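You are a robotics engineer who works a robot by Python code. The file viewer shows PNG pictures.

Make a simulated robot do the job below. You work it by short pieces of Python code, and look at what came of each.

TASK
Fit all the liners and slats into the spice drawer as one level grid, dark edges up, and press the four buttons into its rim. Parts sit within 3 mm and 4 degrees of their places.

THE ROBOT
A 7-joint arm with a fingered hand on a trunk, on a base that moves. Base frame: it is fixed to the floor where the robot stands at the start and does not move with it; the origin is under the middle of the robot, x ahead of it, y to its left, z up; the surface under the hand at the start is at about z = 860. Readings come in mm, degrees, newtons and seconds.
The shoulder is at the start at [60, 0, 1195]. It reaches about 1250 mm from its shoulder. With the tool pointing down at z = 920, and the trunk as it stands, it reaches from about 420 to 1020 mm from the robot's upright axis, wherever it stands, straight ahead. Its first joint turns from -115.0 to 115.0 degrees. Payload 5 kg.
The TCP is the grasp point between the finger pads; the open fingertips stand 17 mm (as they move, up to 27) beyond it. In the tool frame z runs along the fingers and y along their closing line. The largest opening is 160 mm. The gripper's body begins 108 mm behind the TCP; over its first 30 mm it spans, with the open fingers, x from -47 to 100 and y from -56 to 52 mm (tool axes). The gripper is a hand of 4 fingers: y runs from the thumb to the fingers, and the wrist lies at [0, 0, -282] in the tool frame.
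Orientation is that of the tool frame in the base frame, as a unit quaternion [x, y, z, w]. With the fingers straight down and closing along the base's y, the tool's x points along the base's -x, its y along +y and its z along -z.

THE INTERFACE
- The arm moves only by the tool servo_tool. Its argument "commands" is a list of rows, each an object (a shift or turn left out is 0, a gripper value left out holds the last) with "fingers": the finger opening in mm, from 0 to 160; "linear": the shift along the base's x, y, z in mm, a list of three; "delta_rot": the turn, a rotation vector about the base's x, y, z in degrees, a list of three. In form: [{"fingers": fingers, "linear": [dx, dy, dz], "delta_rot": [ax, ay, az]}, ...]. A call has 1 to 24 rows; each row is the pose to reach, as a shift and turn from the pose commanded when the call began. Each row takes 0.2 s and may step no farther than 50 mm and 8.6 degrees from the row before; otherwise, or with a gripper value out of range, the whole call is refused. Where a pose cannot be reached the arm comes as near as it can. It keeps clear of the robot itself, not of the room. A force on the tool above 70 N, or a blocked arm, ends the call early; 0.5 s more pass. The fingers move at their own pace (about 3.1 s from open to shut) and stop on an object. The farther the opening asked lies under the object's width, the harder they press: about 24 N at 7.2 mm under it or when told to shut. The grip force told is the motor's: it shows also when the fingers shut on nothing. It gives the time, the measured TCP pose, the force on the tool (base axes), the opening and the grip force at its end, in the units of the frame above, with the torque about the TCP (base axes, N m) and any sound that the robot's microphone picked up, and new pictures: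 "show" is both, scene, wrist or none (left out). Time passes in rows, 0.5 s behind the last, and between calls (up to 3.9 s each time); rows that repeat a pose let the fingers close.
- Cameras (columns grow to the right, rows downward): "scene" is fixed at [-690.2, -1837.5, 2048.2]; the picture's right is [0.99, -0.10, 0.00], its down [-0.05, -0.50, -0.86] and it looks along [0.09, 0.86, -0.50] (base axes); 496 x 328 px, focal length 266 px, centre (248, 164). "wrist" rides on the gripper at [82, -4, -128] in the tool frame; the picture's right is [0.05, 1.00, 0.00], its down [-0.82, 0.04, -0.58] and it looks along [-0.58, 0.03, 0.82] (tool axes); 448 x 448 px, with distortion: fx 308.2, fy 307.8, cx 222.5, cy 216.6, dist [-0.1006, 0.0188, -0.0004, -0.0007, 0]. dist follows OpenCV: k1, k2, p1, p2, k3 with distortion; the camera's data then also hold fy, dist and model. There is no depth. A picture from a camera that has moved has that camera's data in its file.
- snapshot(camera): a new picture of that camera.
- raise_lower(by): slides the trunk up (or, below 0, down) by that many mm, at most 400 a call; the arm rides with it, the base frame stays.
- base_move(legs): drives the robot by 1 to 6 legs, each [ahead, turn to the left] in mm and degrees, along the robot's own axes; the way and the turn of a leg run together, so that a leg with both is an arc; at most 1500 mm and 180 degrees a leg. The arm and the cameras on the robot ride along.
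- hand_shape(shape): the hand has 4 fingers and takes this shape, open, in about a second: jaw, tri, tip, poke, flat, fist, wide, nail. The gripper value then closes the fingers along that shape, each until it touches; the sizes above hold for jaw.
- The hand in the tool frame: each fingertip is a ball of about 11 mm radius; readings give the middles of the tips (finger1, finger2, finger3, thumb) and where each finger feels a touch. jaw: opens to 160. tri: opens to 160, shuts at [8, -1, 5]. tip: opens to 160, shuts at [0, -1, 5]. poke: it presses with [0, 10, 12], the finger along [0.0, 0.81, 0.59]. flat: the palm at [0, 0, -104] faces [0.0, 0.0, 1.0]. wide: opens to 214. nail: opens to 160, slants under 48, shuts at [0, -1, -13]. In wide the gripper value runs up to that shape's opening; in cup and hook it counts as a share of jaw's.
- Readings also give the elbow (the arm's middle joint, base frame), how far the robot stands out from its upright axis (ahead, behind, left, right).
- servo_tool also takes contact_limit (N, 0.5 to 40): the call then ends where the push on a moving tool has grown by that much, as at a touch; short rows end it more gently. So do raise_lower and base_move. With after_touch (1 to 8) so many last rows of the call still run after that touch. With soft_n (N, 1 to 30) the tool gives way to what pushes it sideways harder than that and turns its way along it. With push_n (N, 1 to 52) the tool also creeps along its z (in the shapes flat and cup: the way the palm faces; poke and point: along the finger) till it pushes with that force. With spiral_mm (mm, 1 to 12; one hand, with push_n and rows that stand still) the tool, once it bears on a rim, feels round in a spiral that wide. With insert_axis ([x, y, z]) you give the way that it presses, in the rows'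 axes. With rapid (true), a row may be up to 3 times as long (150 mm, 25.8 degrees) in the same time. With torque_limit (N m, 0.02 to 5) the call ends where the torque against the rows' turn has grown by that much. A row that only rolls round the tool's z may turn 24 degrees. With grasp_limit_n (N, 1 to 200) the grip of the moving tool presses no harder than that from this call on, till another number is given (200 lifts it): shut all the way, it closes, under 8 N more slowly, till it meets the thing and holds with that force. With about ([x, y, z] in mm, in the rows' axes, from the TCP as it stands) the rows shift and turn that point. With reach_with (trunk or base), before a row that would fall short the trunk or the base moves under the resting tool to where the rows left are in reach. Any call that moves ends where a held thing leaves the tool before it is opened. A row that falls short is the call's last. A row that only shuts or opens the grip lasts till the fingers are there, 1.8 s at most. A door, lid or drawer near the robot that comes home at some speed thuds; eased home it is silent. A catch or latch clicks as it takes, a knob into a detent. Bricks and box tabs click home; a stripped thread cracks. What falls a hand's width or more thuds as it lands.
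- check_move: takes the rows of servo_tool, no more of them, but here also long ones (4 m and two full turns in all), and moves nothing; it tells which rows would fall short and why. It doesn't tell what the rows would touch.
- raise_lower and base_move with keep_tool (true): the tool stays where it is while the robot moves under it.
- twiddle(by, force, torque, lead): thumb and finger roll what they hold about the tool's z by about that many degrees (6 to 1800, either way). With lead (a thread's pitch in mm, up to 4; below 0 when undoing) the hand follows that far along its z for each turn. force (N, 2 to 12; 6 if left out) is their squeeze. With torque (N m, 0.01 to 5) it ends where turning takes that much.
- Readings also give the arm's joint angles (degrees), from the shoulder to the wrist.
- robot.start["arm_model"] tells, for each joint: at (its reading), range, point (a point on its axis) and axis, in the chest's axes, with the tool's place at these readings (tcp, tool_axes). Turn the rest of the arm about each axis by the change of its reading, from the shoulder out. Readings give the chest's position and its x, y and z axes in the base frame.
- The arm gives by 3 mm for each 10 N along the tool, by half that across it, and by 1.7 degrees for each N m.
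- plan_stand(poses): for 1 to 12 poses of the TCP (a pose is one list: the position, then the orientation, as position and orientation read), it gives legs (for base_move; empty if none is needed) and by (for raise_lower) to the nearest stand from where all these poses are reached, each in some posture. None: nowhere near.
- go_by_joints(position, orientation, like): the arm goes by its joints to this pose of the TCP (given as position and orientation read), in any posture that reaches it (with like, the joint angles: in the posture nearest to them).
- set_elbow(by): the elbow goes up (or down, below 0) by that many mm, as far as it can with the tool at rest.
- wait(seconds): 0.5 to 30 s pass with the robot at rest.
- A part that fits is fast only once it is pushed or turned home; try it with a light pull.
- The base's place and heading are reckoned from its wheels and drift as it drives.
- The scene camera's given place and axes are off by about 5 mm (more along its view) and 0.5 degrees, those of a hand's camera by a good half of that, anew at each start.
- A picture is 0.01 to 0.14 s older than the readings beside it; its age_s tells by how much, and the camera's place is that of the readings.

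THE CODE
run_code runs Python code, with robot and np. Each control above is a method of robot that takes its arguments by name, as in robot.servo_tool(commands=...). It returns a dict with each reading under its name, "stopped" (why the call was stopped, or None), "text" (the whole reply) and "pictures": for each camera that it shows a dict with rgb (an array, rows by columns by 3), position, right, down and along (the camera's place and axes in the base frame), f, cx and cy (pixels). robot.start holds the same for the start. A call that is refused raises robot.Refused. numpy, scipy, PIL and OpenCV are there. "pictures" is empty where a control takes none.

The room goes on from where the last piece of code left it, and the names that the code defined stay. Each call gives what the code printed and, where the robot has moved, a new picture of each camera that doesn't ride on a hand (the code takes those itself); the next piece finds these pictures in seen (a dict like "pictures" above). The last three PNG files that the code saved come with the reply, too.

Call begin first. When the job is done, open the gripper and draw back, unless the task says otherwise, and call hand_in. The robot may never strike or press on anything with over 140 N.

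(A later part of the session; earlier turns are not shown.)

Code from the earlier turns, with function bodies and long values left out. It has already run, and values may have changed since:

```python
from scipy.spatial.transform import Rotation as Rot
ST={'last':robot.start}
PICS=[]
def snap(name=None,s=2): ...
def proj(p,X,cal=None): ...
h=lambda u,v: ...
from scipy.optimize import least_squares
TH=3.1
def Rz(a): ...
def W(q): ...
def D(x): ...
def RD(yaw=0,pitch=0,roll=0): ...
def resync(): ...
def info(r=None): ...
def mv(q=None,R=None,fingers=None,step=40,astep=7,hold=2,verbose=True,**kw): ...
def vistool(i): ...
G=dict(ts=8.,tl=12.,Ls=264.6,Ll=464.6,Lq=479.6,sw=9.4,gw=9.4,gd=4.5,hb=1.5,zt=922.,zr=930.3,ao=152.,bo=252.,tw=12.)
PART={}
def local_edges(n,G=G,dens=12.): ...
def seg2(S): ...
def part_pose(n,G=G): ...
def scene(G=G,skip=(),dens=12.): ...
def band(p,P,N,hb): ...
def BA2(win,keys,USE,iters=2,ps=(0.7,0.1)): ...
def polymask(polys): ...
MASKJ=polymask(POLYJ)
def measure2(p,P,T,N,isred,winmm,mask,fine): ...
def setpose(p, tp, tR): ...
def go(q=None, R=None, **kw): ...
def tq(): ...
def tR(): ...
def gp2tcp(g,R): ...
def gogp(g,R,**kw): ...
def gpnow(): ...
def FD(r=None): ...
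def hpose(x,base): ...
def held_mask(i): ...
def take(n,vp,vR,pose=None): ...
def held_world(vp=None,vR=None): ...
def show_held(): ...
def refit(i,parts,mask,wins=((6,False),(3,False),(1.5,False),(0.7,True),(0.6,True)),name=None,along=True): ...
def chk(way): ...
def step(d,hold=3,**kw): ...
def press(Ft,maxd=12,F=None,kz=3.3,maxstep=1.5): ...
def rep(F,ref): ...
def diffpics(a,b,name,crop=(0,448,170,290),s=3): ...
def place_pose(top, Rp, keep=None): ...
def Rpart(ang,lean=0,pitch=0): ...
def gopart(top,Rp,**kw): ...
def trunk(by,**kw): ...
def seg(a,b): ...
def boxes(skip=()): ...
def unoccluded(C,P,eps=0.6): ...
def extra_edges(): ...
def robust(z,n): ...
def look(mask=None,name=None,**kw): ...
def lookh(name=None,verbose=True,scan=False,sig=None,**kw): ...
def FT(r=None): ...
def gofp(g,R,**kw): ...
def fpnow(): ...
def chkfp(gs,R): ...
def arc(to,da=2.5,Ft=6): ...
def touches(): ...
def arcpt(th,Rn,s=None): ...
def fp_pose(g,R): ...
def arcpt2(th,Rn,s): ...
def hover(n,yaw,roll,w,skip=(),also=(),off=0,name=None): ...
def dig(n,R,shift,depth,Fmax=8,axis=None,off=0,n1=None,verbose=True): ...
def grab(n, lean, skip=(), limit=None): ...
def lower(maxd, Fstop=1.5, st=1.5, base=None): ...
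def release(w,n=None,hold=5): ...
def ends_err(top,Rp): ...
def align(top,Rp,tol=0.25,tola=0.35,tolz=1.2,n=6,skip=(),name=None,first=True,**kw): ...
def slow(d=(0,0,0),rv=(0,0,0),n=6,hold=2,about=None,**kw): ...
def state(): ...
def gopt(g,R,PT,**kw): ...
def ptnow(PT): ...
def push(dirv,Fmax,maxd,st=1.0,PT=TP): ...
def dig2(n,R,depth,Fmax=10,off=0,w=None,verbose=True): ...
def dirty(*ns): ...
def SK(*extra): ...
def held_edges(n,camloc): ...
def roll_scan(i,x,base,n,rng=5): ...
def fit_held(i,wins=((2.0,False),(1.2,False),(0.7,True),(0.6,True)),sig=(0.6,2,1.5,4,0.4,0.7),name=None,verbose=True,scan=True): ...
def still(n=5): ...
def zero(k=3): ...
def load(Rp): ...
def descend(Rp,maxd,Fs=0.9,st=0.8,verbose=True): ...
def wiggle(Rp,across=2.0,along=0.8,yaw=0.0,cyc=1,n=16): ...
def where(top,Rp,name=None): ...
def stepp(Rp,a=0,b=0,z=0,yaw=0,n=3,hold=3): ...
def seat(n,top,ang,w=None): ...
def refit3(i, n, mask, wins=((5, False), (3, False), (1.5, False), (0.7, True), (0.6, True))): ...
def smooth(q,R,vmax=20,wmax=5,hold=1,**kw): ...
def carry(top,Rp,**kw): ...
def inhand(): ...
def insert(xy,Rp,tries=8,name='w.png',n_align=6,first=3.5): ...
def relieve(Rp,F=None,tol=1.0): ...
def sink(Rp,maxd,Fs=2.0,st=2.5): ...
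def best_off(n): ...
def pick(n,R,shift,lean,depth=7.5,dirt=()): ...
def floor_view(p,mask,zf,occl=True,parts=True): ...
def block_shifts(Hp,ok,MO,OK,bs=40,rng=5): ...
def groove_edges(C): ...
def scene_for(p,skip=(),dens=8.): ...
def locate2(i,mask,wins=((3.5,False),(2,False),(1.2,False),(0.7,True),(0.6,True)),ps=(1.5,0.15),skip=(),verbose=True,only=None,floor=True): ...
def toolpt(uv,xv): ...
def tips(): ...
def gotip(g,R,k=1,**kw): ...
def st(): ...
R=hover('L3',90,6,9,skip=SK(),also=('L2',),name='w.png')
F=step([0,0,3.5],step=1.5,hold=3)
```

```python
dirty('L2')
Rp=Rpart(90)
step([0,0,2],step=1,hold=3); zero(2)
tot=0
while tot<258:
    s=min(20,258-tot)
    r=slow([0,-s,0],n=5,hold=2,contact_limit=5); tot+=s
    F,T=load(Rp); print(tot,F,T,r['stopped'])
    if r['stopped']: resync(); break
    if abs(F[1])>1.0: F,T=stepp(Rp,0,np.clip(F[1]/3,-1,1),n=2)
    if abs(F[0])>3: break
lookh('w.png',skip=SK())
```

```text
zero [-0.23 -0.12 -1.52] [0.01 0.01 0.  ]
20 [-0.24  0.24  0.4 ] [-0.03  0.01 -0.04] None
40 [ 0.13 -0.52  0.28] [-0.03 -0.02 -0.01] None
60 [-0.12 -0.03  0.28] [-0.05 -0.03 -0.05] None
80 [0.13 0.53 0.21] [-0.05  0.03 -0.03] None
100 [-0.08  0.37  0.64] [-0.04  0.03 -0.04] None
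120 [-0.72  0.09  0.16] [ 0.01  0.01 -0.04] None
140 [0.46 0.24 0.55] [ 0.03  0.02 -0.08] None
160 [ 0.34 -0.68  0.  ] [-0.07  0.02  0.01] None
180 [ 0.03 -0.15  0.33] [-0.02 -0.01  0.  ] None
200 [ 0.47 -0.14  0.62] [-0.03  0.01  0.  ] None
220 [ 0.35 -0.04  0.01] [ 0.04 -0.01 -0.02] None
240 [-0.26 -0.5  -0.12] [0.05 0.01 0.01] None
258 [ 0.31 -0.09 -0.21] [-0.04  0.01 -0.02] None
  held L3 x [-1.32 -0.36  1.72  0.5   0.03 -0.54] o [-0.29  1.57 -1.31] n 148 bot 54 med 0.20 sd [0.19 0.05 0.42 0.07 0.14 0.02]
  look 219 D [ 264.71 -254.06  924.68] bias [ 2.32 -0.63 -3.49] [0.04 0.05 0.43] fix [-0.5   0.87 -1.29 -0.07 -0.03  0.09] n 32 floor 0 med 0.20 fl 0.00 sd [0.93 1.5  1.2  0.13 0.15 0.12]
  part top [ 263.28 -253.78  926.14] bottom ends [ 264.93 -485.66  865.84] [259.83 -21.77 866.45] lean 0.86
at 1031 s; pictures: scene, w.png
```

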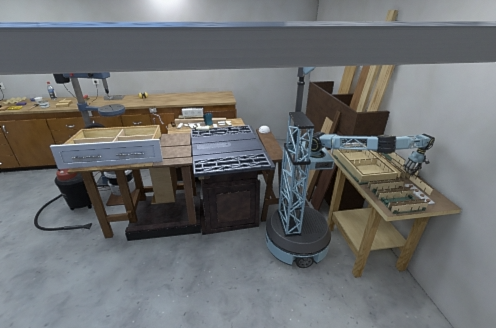

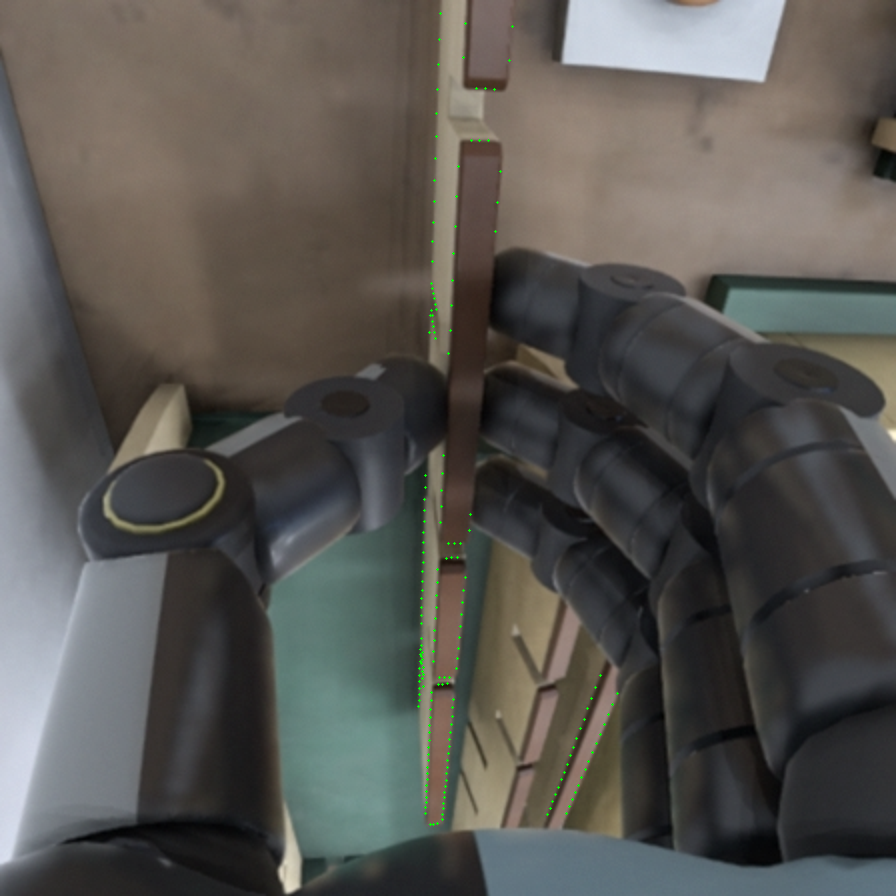

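```python
lower(7,Fstop=1.2,st=1.0)
o,Rm=held_world()
release(11,hold=6)
PART['L3']['where']='rack'; G['L3u'],G['L3v'],G['L3y']=262.5,o[1],0.4; dirty('L3')
step([0,0,15],step=5); 
smooth([255,-200,1010],RD(90,0,6)); snap('w2.png')
smooth([245,-60,1020],RD(0,0,5),wmax=8); smooth([275,-20,1000],RD(-90,0,12),wmax=8)
mv(fingers=18,hold=4,verbose=False)
ST['fix']=np.zeros(6)
look(skip=SK(),wins=((6,False),(3,False),(2,False),(1.2,False),(0.7,True)))
refit(ST['pic'],['L5'],MASKJ,wins=((8,False),(4,False),(1.5,False),(0.7,True)))
refit(ST['pic'],['L2'],MASKJ,wins=((25,False),(12,False),(4,False),(1.5,False),(0.7,True)),name='w.png')
```

```text
lowered 6.0 [-0.75 -0.14 -0.18] [0.02 0.02 0.02] [[3.1, 4.6], [3.5, 5.5], [4.7, 5.1], [-4.1, 3.7]]
released 11.7 [-0.41  0.07 -0.21] []
  look 221 D [ 273.46  -20.05 1002.01] bias [ 0.78 -0.68 -1.48] [-0.46 -0.15  0.05] fix [ 0.64  0.81 -0.8  -0.06 -0.03  0.  ] n 73 floor 0 med 0.15 fl 0.00 sd [0.48 0.35 0.26 0.09 0.12 0.06]
  refit L5 [354.36   0.32 923.81] ang 90.01 n 43 med 0.05
  refit L2 [231.93 -12.82 923.81] ang -93.28 n 32 med 0.22
at 1050 s; pictures: scene, w2.png, w.png
```

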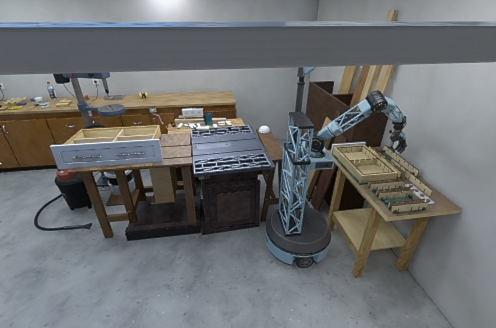

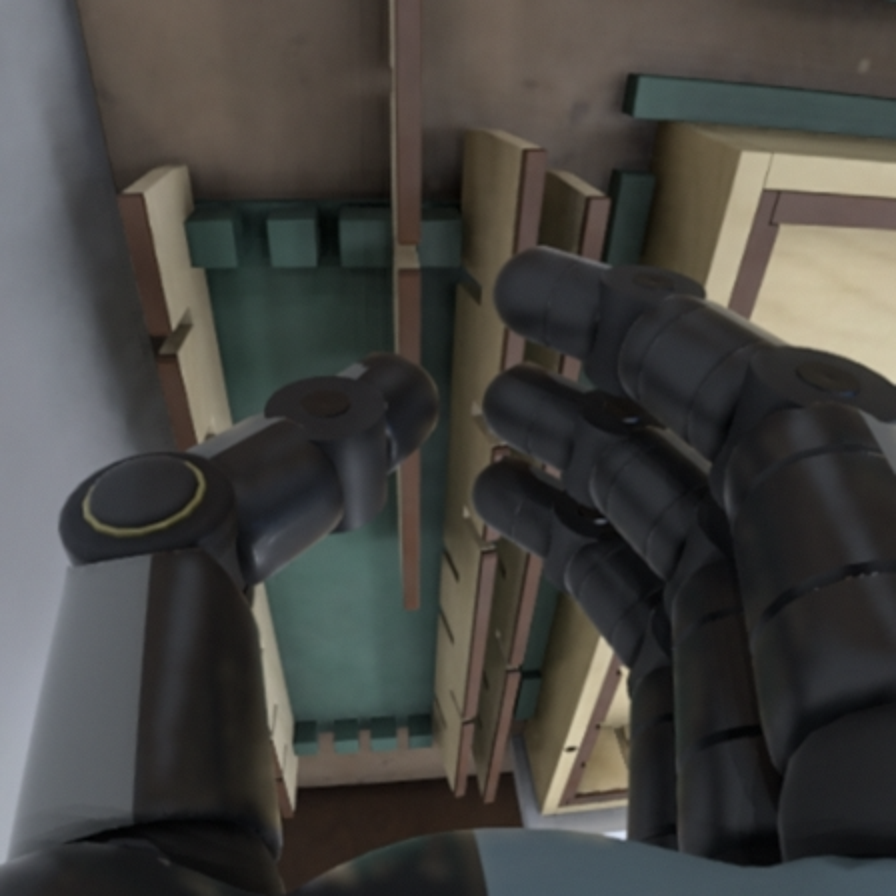

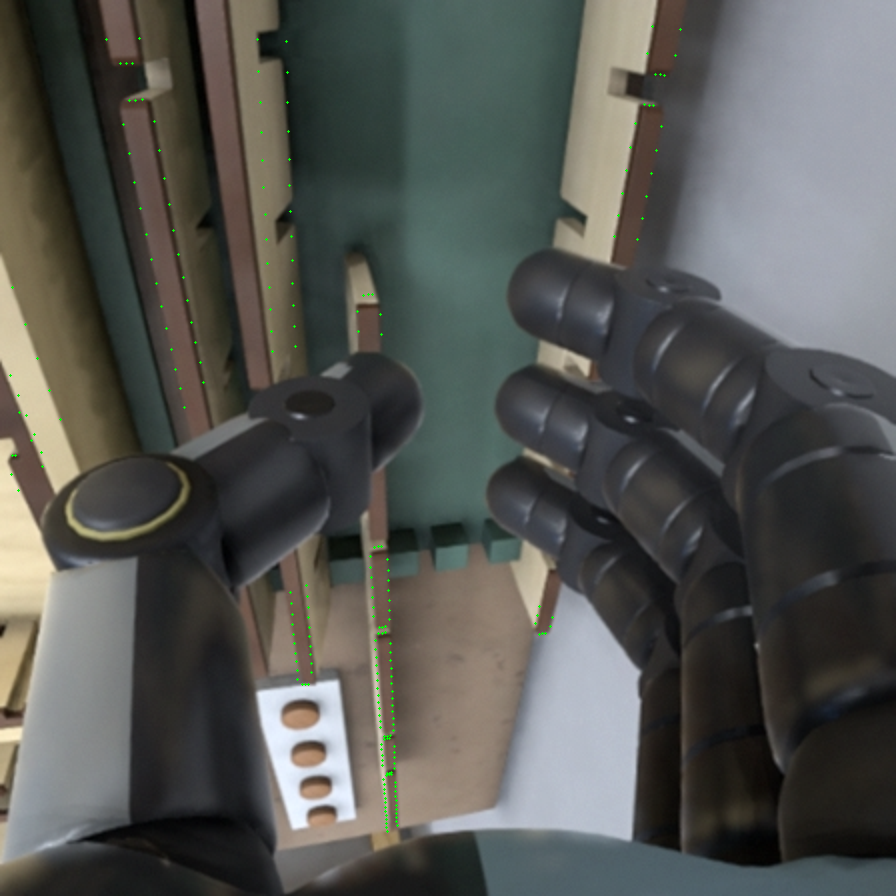

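```python
G['L2u'],G['L2v'],G['L2y']=217.,-14.,-0.2
R=RD(-90,0,35)
mv(fingers=14,hold=4,verbose=False)
smooth([300,2,985],R)
gotip([345,2,958],R,step=15,verbose=False)
look(skip=SK(),wins=((5,False),(3,False),(2,False),(1.2,False),(0.7,True))); print(tips(),FD())
gotip([360,2,942],R,step=8,verbose=False)
look(skip=SK()); print(tips(),FD(),ST['last']['fingertips'])
gotip([366,2,938],R,step=2,verbose=False); st()
for k in range(14):
    F=step([0,0,-2.0],hold=2); st()
    if F[2]>4 or abs(F[0])>4: break
snap('w.png')
```

```text
look 222 D [325.85   2.41 954.41] bias [ 0.46 -0.47 -0.92] [-0.12  0.24 -0.11] fix [-0.25  0.64 -1.1  -0.01  0.02  0.05] n 72 floor 0 med 0.13 fl 0.00 sd [0.52 0.33 0.59 0.1  0.14 0.08]
[[343.96  31.82 960.34]
 [344.71   2.13 958.43]
 [343.91 -27.86 957.88]
 [312.27   2.03 940.29]] [ 0.54  0.03 -0.17]
  look 223 D [340.58   2.01 938.16] bias [-0.13 -0.66 -0.62] [ 0.26  0.07 -0.27] fix [ 0.2  -0.26  0.17  0.02 -0.01 -0.01] n 68 floor 0 med 0.10 fl 0.00 sd [0.52 0.27 0.63 0.1  0.15 0.08]
[[358.63  31.42 944.28]
 [359.4    1.73 942.36]
 [358.6  -28.26 941.78]
 [327.13   1.64 923.91]] [ 0.43 -0.09 -0.13] [[29.5, 18.1, 5.5], [-0.2, 17.8, 7.4], [-30.2, 17.0, 7.3], [-0.5, -19.2, 3.9]]
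[366.   2. 938.] [ 0.26 -0.2   0.04] 13.8 []
[366.   2. 936.] [ 0.43 -0.32  0.03] 13.8 []
[366.   2. 934.] [ 0.27 -0.29 -0.17] 13.8 []
[366.   2. 932.] [-0.11 -0.05  0.07] 13.8 []
[366.   2. 930.] [-0.15  0.01  0.19] 13.8 []
[366.   2. 928.] [ 0.98 -0.02  0.58] 13.7 []
[366.   2. 926.] [0.61 0.26 0.14] 13.7 []
[366.   2. 924.] [ 0.16 -0.19 -0.12] 13.7 []
[366.   2. 922.] [-0.06 -0.35  0.04] 13.7 []
[366.   2. 920.] [ 0.03 -0.35  0.01] 13.7 []
[366.   2. 918.] [ 0.3  -0.06 -0.38] 13.7 []
[366.   2. 916.] [-0.25  0.18 -0.29] 13.7 []
[366.   2. 914.] [ 0.18  0.13 -0.32] 13.7 []
[366.   2. 912.] [ 0.61 -0.15  0.08] 13.7 []
[366.   2. 910.] [ 0.09 -0.42 -0.09] 13.7 []
at 1067 s; pictures: scene, w.png
```

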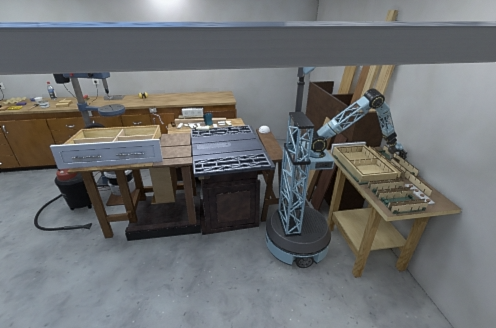

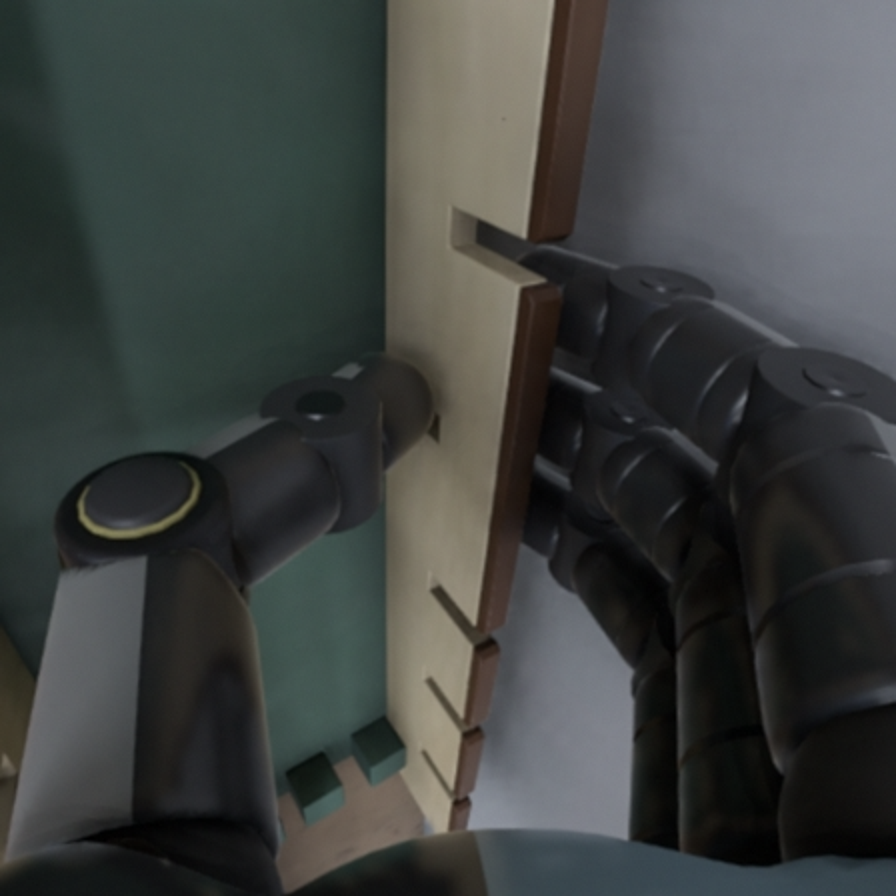

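```python
r=mv(fingers=0,hold=8,verbose=False,grasp_limit_n=12); print(r['grip_width'],r['grasp_force']); st()
PHI=35.
def outer(f):
    f=np.radians(f); return max(21.6*np.cos(f)-16*np.sin(f)+10.4,38*np.cos(f)-54.7*np.sin(f)+11.5)
def midpt(): t=tips(); return (t[1]+t[3])/2
def tcpD(): return D(ST['cmd'][0]+ST['bias'][0])
for k in range(5):
    F=FD(); du=np.clip(F[0]/4,-1.2,0.5) if abs(F[0])>0.8 else 0
    F=step([du,0,1.5],hold=2); st()
    if F[2]<-9: break
snap('w.png')
```

```text
6.3 12.2
[362.32   1.7  908.28] [ 1.32 -0.13  0.15] 6.3 [[7.5, 2.2], [5.5, 1.9], [6.0, 2.2], [-5.9, 8.9]]
[361.68   1.9  911.17] [ 0.9   0.1  -2.22] 6.3 [[7.3, 2.5], [6.2, 1.4], [6.2, 1.8], [-6.6, 9.0]]
[361.9    1.9  912.67] [ 0.23  0.53 -1.02] 6.3 [[6.0, 1.9], [6.4, 1.8], [6.3, 2.3], [-5.4, 9.0]]
[361.9    1.9  914.17] [ 0.39  1.51 -2.17] 6.4 [[5.9, 2.0], [5.7, 3.1], [6.7, 2.6], [-6.0, 9.6]]
[361.9    1.9  915.67] [ 0.6   2.98 -2.53] 6.4 [[6.3, 1.7], [5.6, 2.3], [5.4, 2.5], [-6.5, 8.6]]
[361.9    1.9  917.17] [ 0.46  3.44 -2.5 ] 6.4 [[6.1, 1.8], [6.5, 2.2], [6.2, 1.9], [-6.3, 9.6]]
at 1073 s; pictures: scene, w.png
```

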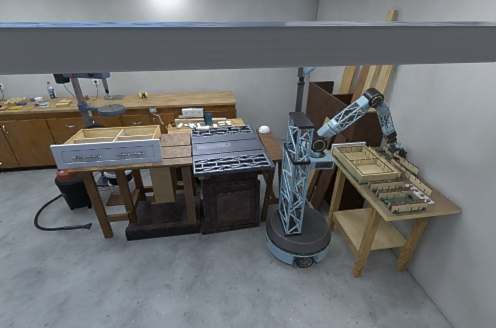

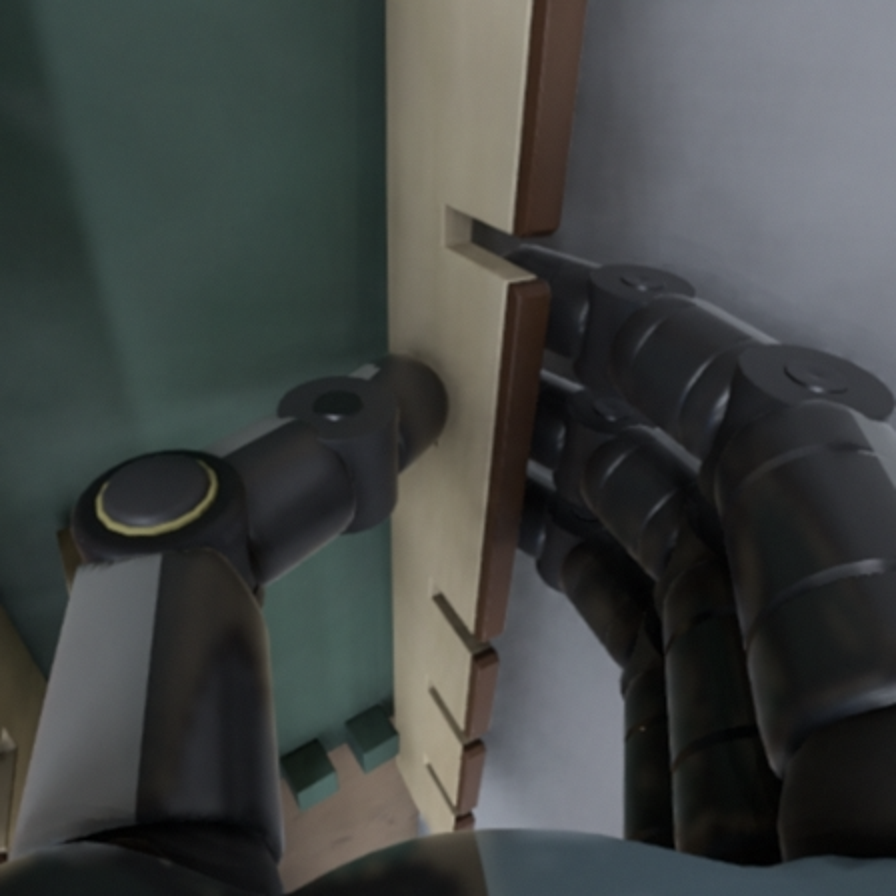

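```python
for k in range(9):
    F=FD(); du=np.clip(F[0]/3,-1.2,0.5) if abs(F[0])>0.8 else 0; dv=np.clip(F[1]/6,-0.6,0.6) if abs(F[1])>1.2 else 0
    du-=0.5
    dphi=-2.0 if tips()[1][0]+outer(PHI-2)<384.0 and PHI>18 else 0
    PHI+=dphi
    # yaw -90: positive roll is a turn about -v
    slow([du,dv,1.3],[0,-dphi,0],n=3,hold=2,about=midpt()-tcpD()); print(round(PHI),end=' '); print(FT(),end=' '); st()
    if FD()[2]<-9: break
print(tR().apply([0,0,1])@Rz(TH)); snap('w.png')
```

```text
33 [-0.11  0.08  0.  ] [361.45   2.88 916.71] [ 0.11  3.16 -2.56] 6.4 [[6.4, 1.9], [6.2, 1.7], [5.8, 2.3], [-6.8, 7.7]]
31 [-0.08  0.07 -0.01] [361.17   3.4  917.58] [ 0.39  1.51 -1.95] 6.8 [[6.4, 3.3], [5.9, 2.2], [4.5, 2.0], [-5.8, 8.6]]
29 [-0.03  0.07 -0.03] [360.87   3.66 918.43] [ 0.24  1.47 -1.64] 6.8 [[4.7, 2.6], [5.0, 1.7], [4.7, 2.3], [-5.9, 6.9]]
27 [-0.12  0.04 -0.03] [360.56   3.9  919.28] [ 0.69  0.94 -1.84] 6.9 [[4.5, 2.8], [5.7, 3.2], [5.1, 2.4], [-5.7, 7.4]]
25 [-0.08  0.04 -0.04] [360.23   3.91 920.13] [ 0.63 -0.02 -1.66] 5.9 [[4.9, 3.5], [5.8, 2.9], [3.8, 3.8], [-5.6, 7.4]]
25 [-0.1   0.11 -0.1 ] [359.73   3.91 921.43] [ 0.88 -0.1  -1.87] 5.9 [[5.6, 3.0], [6.1, 3.3], [3.5, 3.0], [-6.4, 7.1]]
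25 [-0.1   0.05 -0.07] [359.52   3.91 922.73] [ 0.94  0.15 -2.29] 5.9 [[5.0, 2.9], [5.0, 2.2], [4.0, 3.3], [-6.3, 6.4]]
25 [-0.04  0.02 -0.06] [359.34   3.91 924.03] [ 1.09  2.16 -2.76] 5.4 [[5.1, 2.9], [4.3, 3.4], [4.0, 3.1], [-6.3, 7.1]]
25 [-0.1   0.08 -0.07] [359.2    4.27 925.33] [ 1.04  3.01 -2.53] 5.4 [[5.0, 2.8], [4.2, 2.6], [4.1, 2.8], [-6.8, 7.1]]
[ 0.42  0.   -0.91]
at 1083 s; pictures: scene, w.png
```

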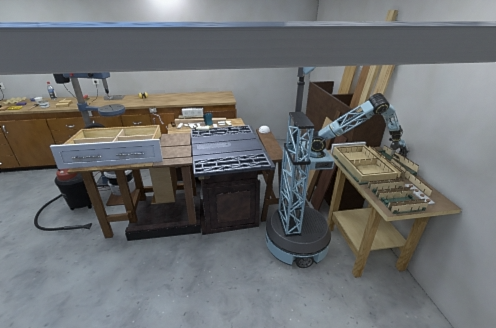

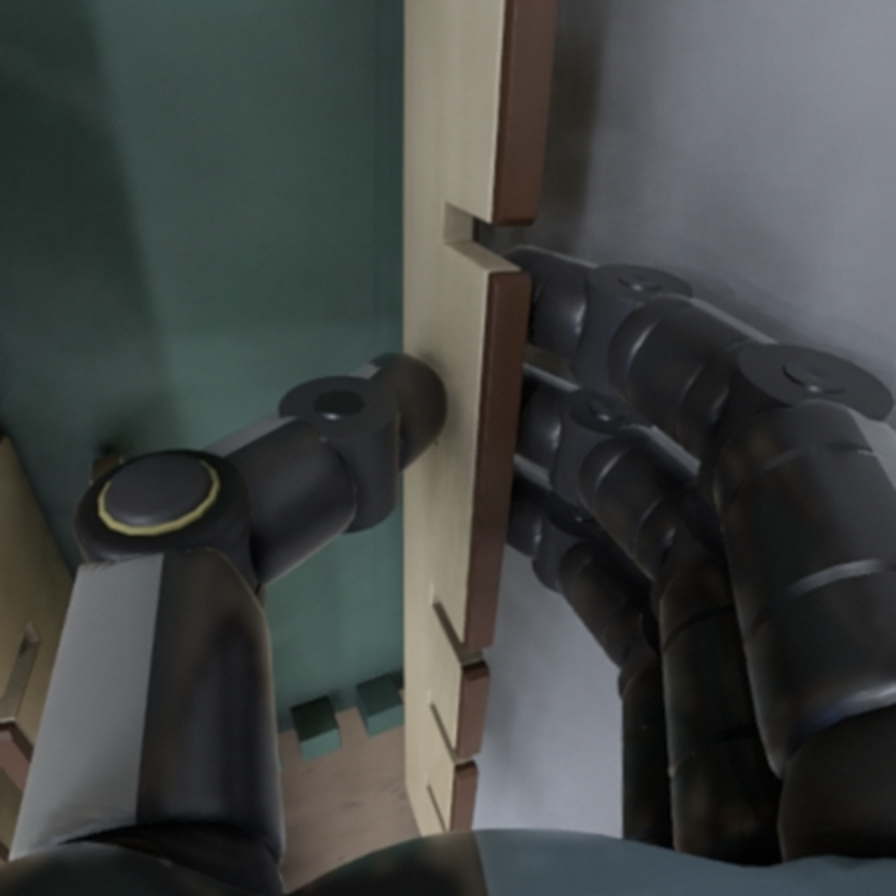

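```python
for k in range(9):
    F=FD(); du=np.clip(F[0]/3,-1.2,0.5) if abs(F[0])>1.2 else 0; dv=np.clip(F[1]/6,-0.6,0.6) if abs(F[1])>1.2 else 0
    du-=0.6
    dphi=-2.0 if tips()[1][0]+outer(PHI-2)<384.0 and PHI>16 else 0
    PHI+=dphi
    slow([du,dv,1.6],[0,-dphi,0],n=3,hold=2,about=midpt()-tcpD()); print(round(PHI),end=' '); print(FT(),end=' '); st()
    if FD()[2]<-9: break
snap('w.png')
```

```text
25 [-0.04  0.04 -0.1 ] [358.6    4.77 926.93] [ 1.08  1.1  -2.24] 5.4 [[4.9, 3.1], [4.0, 3.2], [3.9, 2.5], [-6.3, 7.5]]
23 [-0.05  0.05 -0.08] [358.15   4.77 928.07] [ 1.05  1.8  -2.63] 5.3 [[4.9, 2.7], [3.8, 4.3], [3.7, 3.1], [-5.1, 7.3]]
23 [-0.09  0.08 -0.11] [357.55   5.07 929.67] [ 1.5   2.19 -2.49] 5.4 [[5.2, 3.2], [4.4, 3.1], [4.2, 3.1], [-4.8, 6.9]]
23 [-0.05  0.06 -0.06] [357.45   5.44 931.27] [ 1.25  2.45 -2.58] 5.4 [[5.0, 2.8], [3.2, 3.1], [3.6, 2.3], [-5.1, 7.3]]
23 [-0.09  0.08 -0.08] [357.27   5.84 932.87] [ 1.39  1.06 -2.61] 5.4 [[4.7, 3.0], [4.1, 2.2], [4.0, 2.6], [-4.9, 7.3]]
23 [-0.09  0.06 -0.1 ] [357.14   5.84 934.47] [ 0.94  1.28 -2.2 ] 5.4 [[5.0, 3.2], [3.6, 3.3], [4.4, 2.6], [-4.9, 7.5]]
23 [-0.1   0.04 -0.12] [356.54   6.06 936.07] [ 1.33  2.11 -3.07] 5.4 [[5.3, 3.5], [4.1, 2.9], [3.8, 2.0], [-4.8, 7.5]]
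21 [-0.08  0.04 -0.13] [356.52   6.41 937.2 ] [ 1.33  2.54 -2.69] 5.4 [[4.9, 4.1], [4.2, 2.0], [2.8, 2.3], [-5.2, 6.8]]
21 [-0.08  0.07 -0.1 ] [356.36   6.83 938.8 ] [ 1.49  3.45 -3.34] 5.4 [[5.0, 4.6], [4.3, 3.0], [3.4, 3.0], [-5.2, 6.3]]
at 1093 s; pictures: scene, w.png
```

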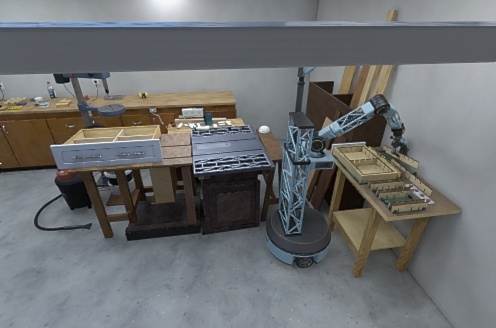

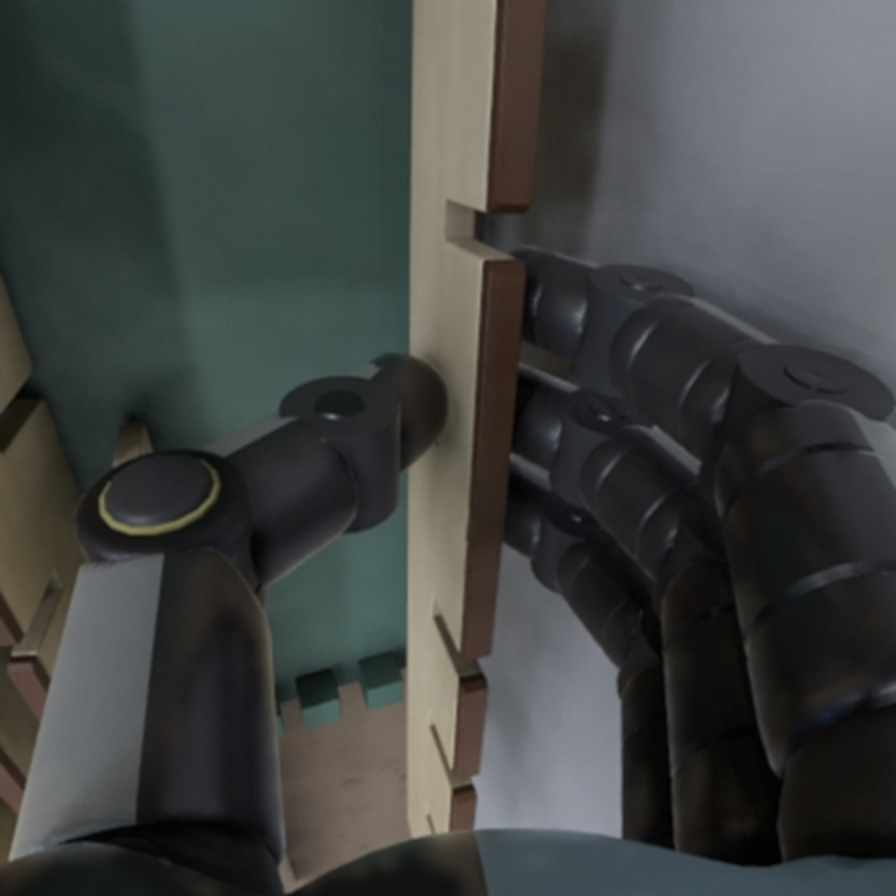

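```python
i=len(PICS)-1; PICS[i]['fix']=ST['fix'].copy(); p=PICS[i]
def pnp(i,pts,o0,R0m):
    p=PICS[i]; P=np.array([q[0] for q in pts],float); uv=np.array([h(*q[1]) for q in pts])
    def f(x):
        Rm=Rot.from_rotvec(x[3:],degrees=True).as_matrix()@R0m
        return (proj(p,W(P@Rm.T+o0+x[:3]))-uv).ravel()
    s=least_squares(f,np.zeros(6),loss='soft_l1'); x=s.x
    return o0+x[:3],Rot.from_rotvec(x[3:],degrees=True).as_matrix()@R0m,np.round(s.fun,1)
# part frame: x along +v, y along -u (near face +3.9)
pts=[((50.8,3.9,0),(492,208)),((50.8,-3.9,0),(527,205)),((41.2,3.9,0),(487,262)),((41.2,-3.9,0),(522,262)),
((-63.2,3.9,0),(467,657)),((-63.2,-3.9,0),(492,655)),((-72.7,3.9,0),(462,681)),((-72.7,-3.9,0),(486,678)),
((-115.1,3.9,0),(453,773)),((-115.1,-3.9,0),(478,771)),((-124.6,3.9,0),(453,792)),((-124.6,-3.9,0),(475,789)),
((50.8,3.9,-30),(446,201)),((41.2,3.9,-30),(446,237)),((-63.2,3.9,-30),(436,598))]
o,Rm,res=pnp(i,pts,np.array([345,5,953.]),Rz(90)); print(o,res); print(Rm)
for s in(-232,-200,200,232): print(s,o+Rm@[s,0,-60])
vp,vR=vistool(i); ST['vis']=(vp,vR); take('L5',vp,vR,(o,Rm)); print(ST['hbase'])
lookh('w.png',scan=True,skip=SK())
```

```text
[345.12   8.53 956.08] [-1.3  0.9  0.5  2.7 -0.2 -0.4  1.  -0.6 -2.3  0.3 -1.1 -1.3 -0.6  0.5  0.7 -0.6  0.8  1.5  0.2 -0.2  0.2  1.   0.8 -0.2  0.6 -2.6 -0.1  0.6 -0.6
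 -5.5]
[[ 0.04 -0.99 -0.1 ]
 [ 0.99  0.02  0.17]
 [-0.16 -0.11  0.98]]
-232 [ 342.53 -230.17  935.03]
-200 [ 343.74 -198.62  929.82]
200 [358.79 195.75 864.65]
232 [360.   227.3  859.44]
(array([  1.94,   7.59, -14.68]), array([[ 0.99,  0.03,  0.16],
       [-0.01, -0.97,  0.25],
       [ 0.16, -0.25, -0.95]]))
  held L5 x [-0.37  0.34 -0.9   2.35 -0.03  0.39] o [  1.57   7.93 -15.58] n 109 bot 43 med 0.07 sd [0.17 0.05 0.36 0.08 0.17 0.03]
numpy/_core/fromnumeric.py:3860: RuntimeWarning: Mean of empty slice.
  return _methods._mean(a, axis=axis, dtype=dtype,
numpy/_core/_methods.py:144: RuntimeWarning: invalid value encountered in scalar divide
  ret = ret.dtype.type(ret / rcount)
  look 228 D [343.26   6.44 939.68] bias [ 0.97 -0.94 -0.71] [-0.31  0.21  0.02] fix [ 0.12  0.13 -0.29 -0.   -0.    0.01] n 0 floor 0 med nan fl 0.00 sd [1.5  1.5  1.5  0.15 0.15 0.15]
  part top [345.11   8.17 957.05] bottom ends [ 340.02 -230.42  935.73] [357.54 226.98 860.24] lean -3.81
at 1093 s; pictures: w.png
```

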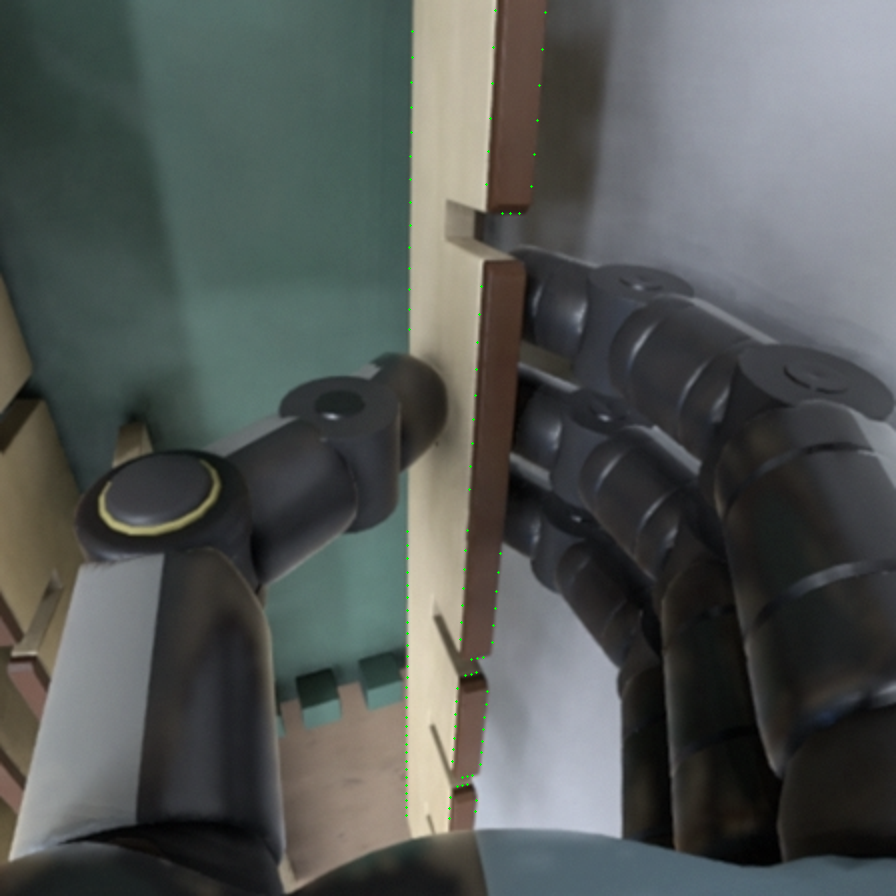

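```python
for k in range(14):
    F=FD(); du=np.clip(F[0]/5,-0.5,0.5) if abs(F[0])>2 else 0
    du-=0.35
    dphi=-1.0 if tips()[1][0]+outer(PHI-1)<384.0 and PHI>14 else 0
    PHI+=dphi
    slow([du,-3.5,0.3],[0,-dphi,0],n=3,hold=2,about=midpt()-tcpD()); print(round(PHI),end=' '); print(FT(),end=' '); st()
    if FD()[2]<-9 or FD()[1]>10: break
    if k%4==3: inhand()
lookh('w.png',scan=True,skip=SK())
```

```text
21 [ 0.    0.05 -0.11] [357.1    3.11 938.97] [ 0.83  1.92 -1.8 ] 5.5 [[5.0, 4.9], [5.2, 2.8], [3.8, 4.5], [-5.6, 5.5]]
21 [-0.02  0.01 -0.06] [356.75  -0.39 939.27] [ 1.57  2.11 -2.15] 5.6 [[4.8, 4.5], [4.1, 4.1], [3.1, 5.7], [-4.8, 6.5]]
21 [-0.02  0.03 -0.09] [356.4   -3.89 939.57] [ 0.72  1.78 -2.4 ] 5.6 [[5.6, 4.1], [3.3, 4.7], [3.7, 5.3], [-5.7, 5.7]]
21 [-0.01  0.02 -0.06] [356.05  -7.39 939.87] [ 1.01  3.7  -2.44] 5.7 [[5.5, 4.3], [3.2, 4.8], [3.0, 5.3], [-5.1, 6.4]]
  in hand [  1.41   7.12 -15.71] [-0.2   0.26 -0.05] w 5.7 11.7 [23.5, 45.8, 40.9, 96.6, -54.8, 34.8, 42.4]
21 [ 0.07  0.07 -0.1 ] [355.7  -10.89 940.17] [ 1.71  4.83 -2.83] 5.7 [[5.2, 4.7], [4.1, 2.5], [3.3, 3.4], [-5.0, 5.7]]
21 [ 0.05  0.05 -0.04] [355.35 -14.39 940.47] [ 0.79  1.98 -1.66] 6.4 [[5.8, 4.8], [4.4, 3.0], [3.3, 4.2], [-4.5, 6.2]]
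20 [ 0.09  0.05 -0.07] [355.07 -17.89 940.54] [ 0.98  3.2  -2.32] 6.9 [[4.9, 3.9], [3.9, 3.2], [3.4, 3.5], [-4.5, 6.4]]
20 [ 0.05 -0.   -0.06] [355.04 -21.68 941.7 ] [ 0.27  1.56 -1.83] 7.0 [[5.1, 4.1], [3.4, 3.6], [3.4, 3.7], [-4.4, 6.2]]
  in hand [  1.44   6.28 -16.04] [-2.25  0.13  0.14] w 7.0 12.3 [25.1, 46.0, 41.7, 96.4, -53.4, 35.6, 40.0]
20 [ 0.04  0.04 -0.02] [354.69 -25.18 942.  ] [ 0.51  2.03 -2.29] 7.0 [[5.3, 4.7], [4.3, 3.2], [2.7, 4.2], [-4.2, 5.6]]
20 [ 0.07 -0.02 -0.03] [354.34 -28.68 942.3 ] [ 0.3   0.62 -0.99] 7.0 [[5.1, 4.1], [3.9, 4.0], [3.6, 3.9], [-4.2, 5.4]]
19 [ 0.04 -0.   -0.02] [354.13 -32.18 941.86] [-0.09  0.29 -1.11] 5.8 [[3.6, 4.5], [3.5, 5.3], [3.2, 5.2], [-3.7, 5.1]]
19 [ 0.01 -0.   -0.05] [353.78 -35.68 942.16] [-0.07  0.18 -1.62] 5.7 [[3.8, 4.1], [3.7, 4.9], [4.3, 5.1], [-4.2, 4.3]]
  in hand [  1.3    4.79 -15.98] [-5.07  0.67 -1.53] w 5.7 11.8 [26.5, 46.3, 42.4, 95.6, -51.9, 37.1, 37.5]
19 [-0.04  0.   -0.01] [352.14 -39.4  941.92] [-0.01 -0.01 -1.22] 6.4 [[3.9, 4.4], [4.2, 4.3], [4.0, 5.0], [-5.4, 4.7]]
18 [-0.02  0.04  0.  ] [351.84 -42.9  941.99] [-0.22 -0.08 -1.84] 6.4 [[3.5, 4.0], [4.3, 4.0], [3.7, 5.7], [-5.1, 5.6]]
  held L5 x [-0.44 -3.11 -1.81 -5.58  0.72 -1.52] o [  1.5    4.48 -16.48] n 114 bot 46 med 0.13 sd [0.2  0.05 0.41 0.07 0.2  0.02]
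  look 232 D [338.52 -41.78 944.18] bias [ 0.87 -0.16 -0.45] [-0.19  0.25 -0.21] fix [ 0.12  0.13 -0.29 -0.   -0.    0.01] n 0 floor 0 med nan fl 0.00 sd [1.5  1.5  1.5  0.15 0.15 0.15]
  part top [337.73 -40.18 961.23] bottom ends [ 342.22 -278.68  938.88] [351.21 179.46 866.45] lean -8.68
at 1110 s; pictures: scene, w.png
```

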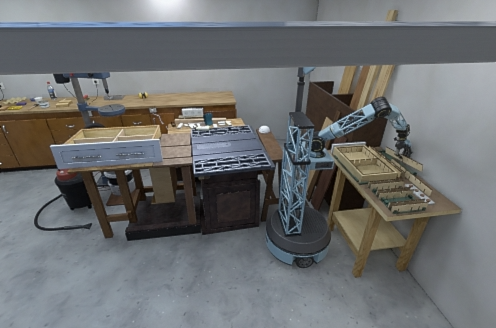

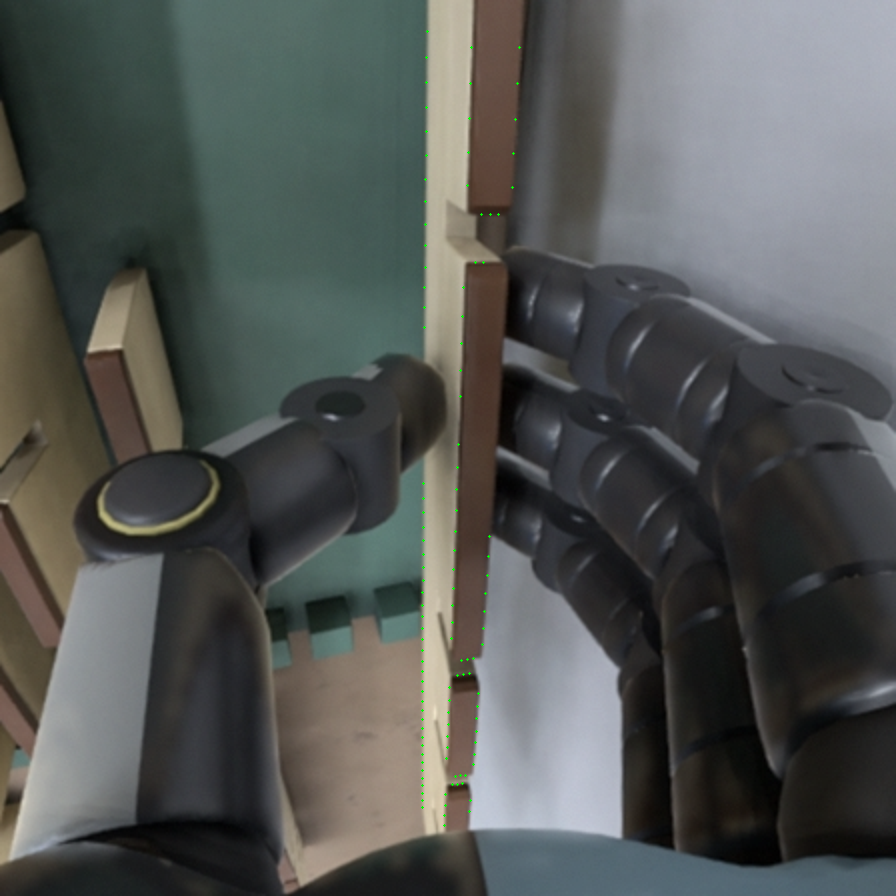

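```python
slow([-6,0,20],n=6); print(FD(),FT())
r=mv(fingers=0,hold=5,verbose=False,grasp_limit_n=200); print(r['grip_width'],r['grasp_force'])
slow([-25,0,45],n=8); lookh(scan=True,skip=SK())
Rp=Rpart(90)
carry([290,-20,1030],Rp); inhand()
print(chk([place_pose([G['A2'],0,1010],Rp),place_pose([G['A2'],0,960],Rp)]))
carry([G['A2'],0,1012],Rp); 
dirty('L5'); lookh('w.png',scan=True,skip=SK()); info()
```

```text
[ 0.08  0.2  -1.35] [-0.02  0.    0.01]
6.4 24.2
  held L5 x [-0.06 -3.37 -2.67 -6.05  0.25 -0.99] o [  1.88   4.23 -17.35] n 112 bot 46 med 0.14 sd [0.2  0.05 0.41 0.07 0.2  0.02]
  look 233 D [ 306.95  -42.89 1008.58] bias [ 0.31 -1.27 -1.06] [-0.16  0.23 -0.19] fix [ 0.09  0.13 -1.06  0.02 -0.    0.07] n 21 floor 0 med 0.28 fl 0.00 sd [0.62 1.5  1.23 0.14 0.14 0.12]
  part top [ 305.65  -40.91 1026.37] bottom ends [ 307.67 -279.54 1004.95] [322.4 178.2 930.9] lean -9.18
  in hand [  1.93   4.2  -17.3 ] [-6.1   0.13 -0.98] w 6.4 24.2 [36.1, 45.9, 55.5, 93.6, -36.3, 51.3, 24.7]
every row is in reach
fingertips at the last pose, as now bent (base frame): [[542.0, 84.0, 943.0], [544.0, 54.0, 938.0], [545.0, 24.0, 933.0], [518.0, 53.0, 937.0]]
  held L5 x [-0.04 -3.45 -2.44 -6.5  -0.05 -0.97] o [  1.9    4.14 -17.12] n 111 bot 44 med 0.13 sd [0.17 0.05 0.38 0.09 0.19 0.02]
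  look 235 D [ 14.7    1.98 995.5 ] bias [ 0.34 -0.19  0.27] [-0.22  0.    0.25] fix [ 1.11  0.96 -1.38  0.01 -0.07  0.02] n 221 floor 51 med 0.38 fl 0.30 sd [0.29 0.18 0.16 0.04 0.05 0.02]
  part top [  16.15    1.1  1013.13] bottom ends [  18.13 -231.09  954.05] [ 15.47 232.82 952.22] lean -0.62
t1121 D [ 14.1    1.27 996.2 ] err [-0.27 -0.9   0.97] [0.06 0.06 0.1 ] F [-0.27 -1.29 -1.2 ] T [-0.   -0.01 -0.02] w 6.4 g 23.9
at 1121 s; pictures: scene, w.png
```

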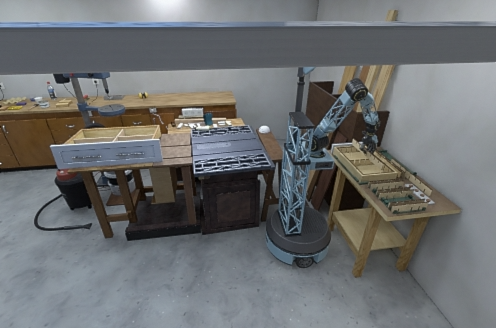

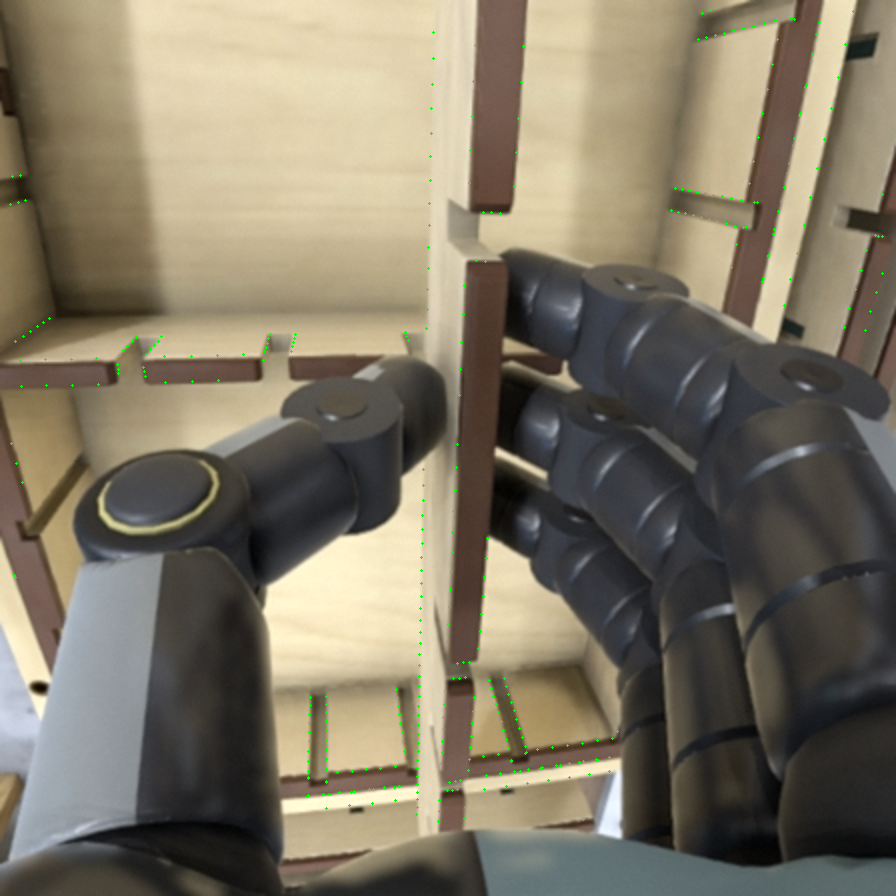

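```python
ok=insert([G['A2']-0.05,0.1],Rp,first=4.5); print(ok)
```

```text
align 0 along -0.43 across [ 1.49 -0.22] z [ 0.12 -0.71] lean -0.03 hx [-0.07 -3.44 -2.39 -6.5  -0.07 -0.97]
  align 1 along -0.51 across [ 0.39 -1.31] z [ 0.83 -0.67] lean -0.11 hx [-0.09 -3.43 -2.33 -6.51 -0.1  -0.97]
  align 2 along 0.23 across [-2.99  4.69] z [-4.29  3.7 ] lean 0.39 hx [-0.66 -3.46 -1.67 -6.4   0.53 -1.45]
  align 3 along 0.02 across [-0.43 -1.62] z [ 0.22 -0.13] lean 0.12 hx [-0.65 -3.48 -1.79 -6.41  0.63 -1.44]
  align 4 along -0.77 across [ 0.38 -0.81] z [-0.15 -1.13] lean -0.31 hx [-0.61 -3.48 -1.87 -6.41  0.64 -1.45]
  align 5 along 1.11 across [ 0.43 -0.69] z [ 0.4 -0.4] lean 0.12 hx [-0.61 -3.49 -1.88 -6.43  0.65 -1.45]
  zero [ 0.05  0.02 -1.42] [ 0.01 -0.    0.01]
  down 7.5 free F [-0.08  0.34  0.55] T [ 0.01  0.02 -0.01]
  at along 1.40 across [ 4.75 -5.22] z [-1.04 -2.77] lean -0.14 hx [-0.2  -3.58 -2.39 -6.83  0.2  -0.41]
  wiggle 1.5 0.7 0.0 F [ 2.04 -0.09  0.44] T [-0.   -0.02  0.01]
  at along 0.52 across [ 3.56 -2.59] z [-1.66 -2.62] lean -0.14 hx [-0.29 -3.59 -2.14 -6.85  0.23 -0.35]
  down 1.4 blocked F [4.15 0.46 1.22] T [-0.   -0.01  0.01]
  at along 0.73 across [ 3.39 -1.73] z [-1.95 -5.74] lean 0.39 hx [-0.06 -3.41 -2.23 -6.36  0.05 -0.43]
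  wiggle 1.9 0.8999999999999999 0.0853595394199433 F [ 3.48 -0.18  0.56] T [-0.01 -0.03  0.01]
  at along 0.68 across [ 1.83 -3.02] z [-2.79 -4.29] lean 0.28 hx [-0.11 -3.47 -2.18 -6.51  0.09  0.04]
  IN
True
at 1152 s; pictures: scene, w.png
```

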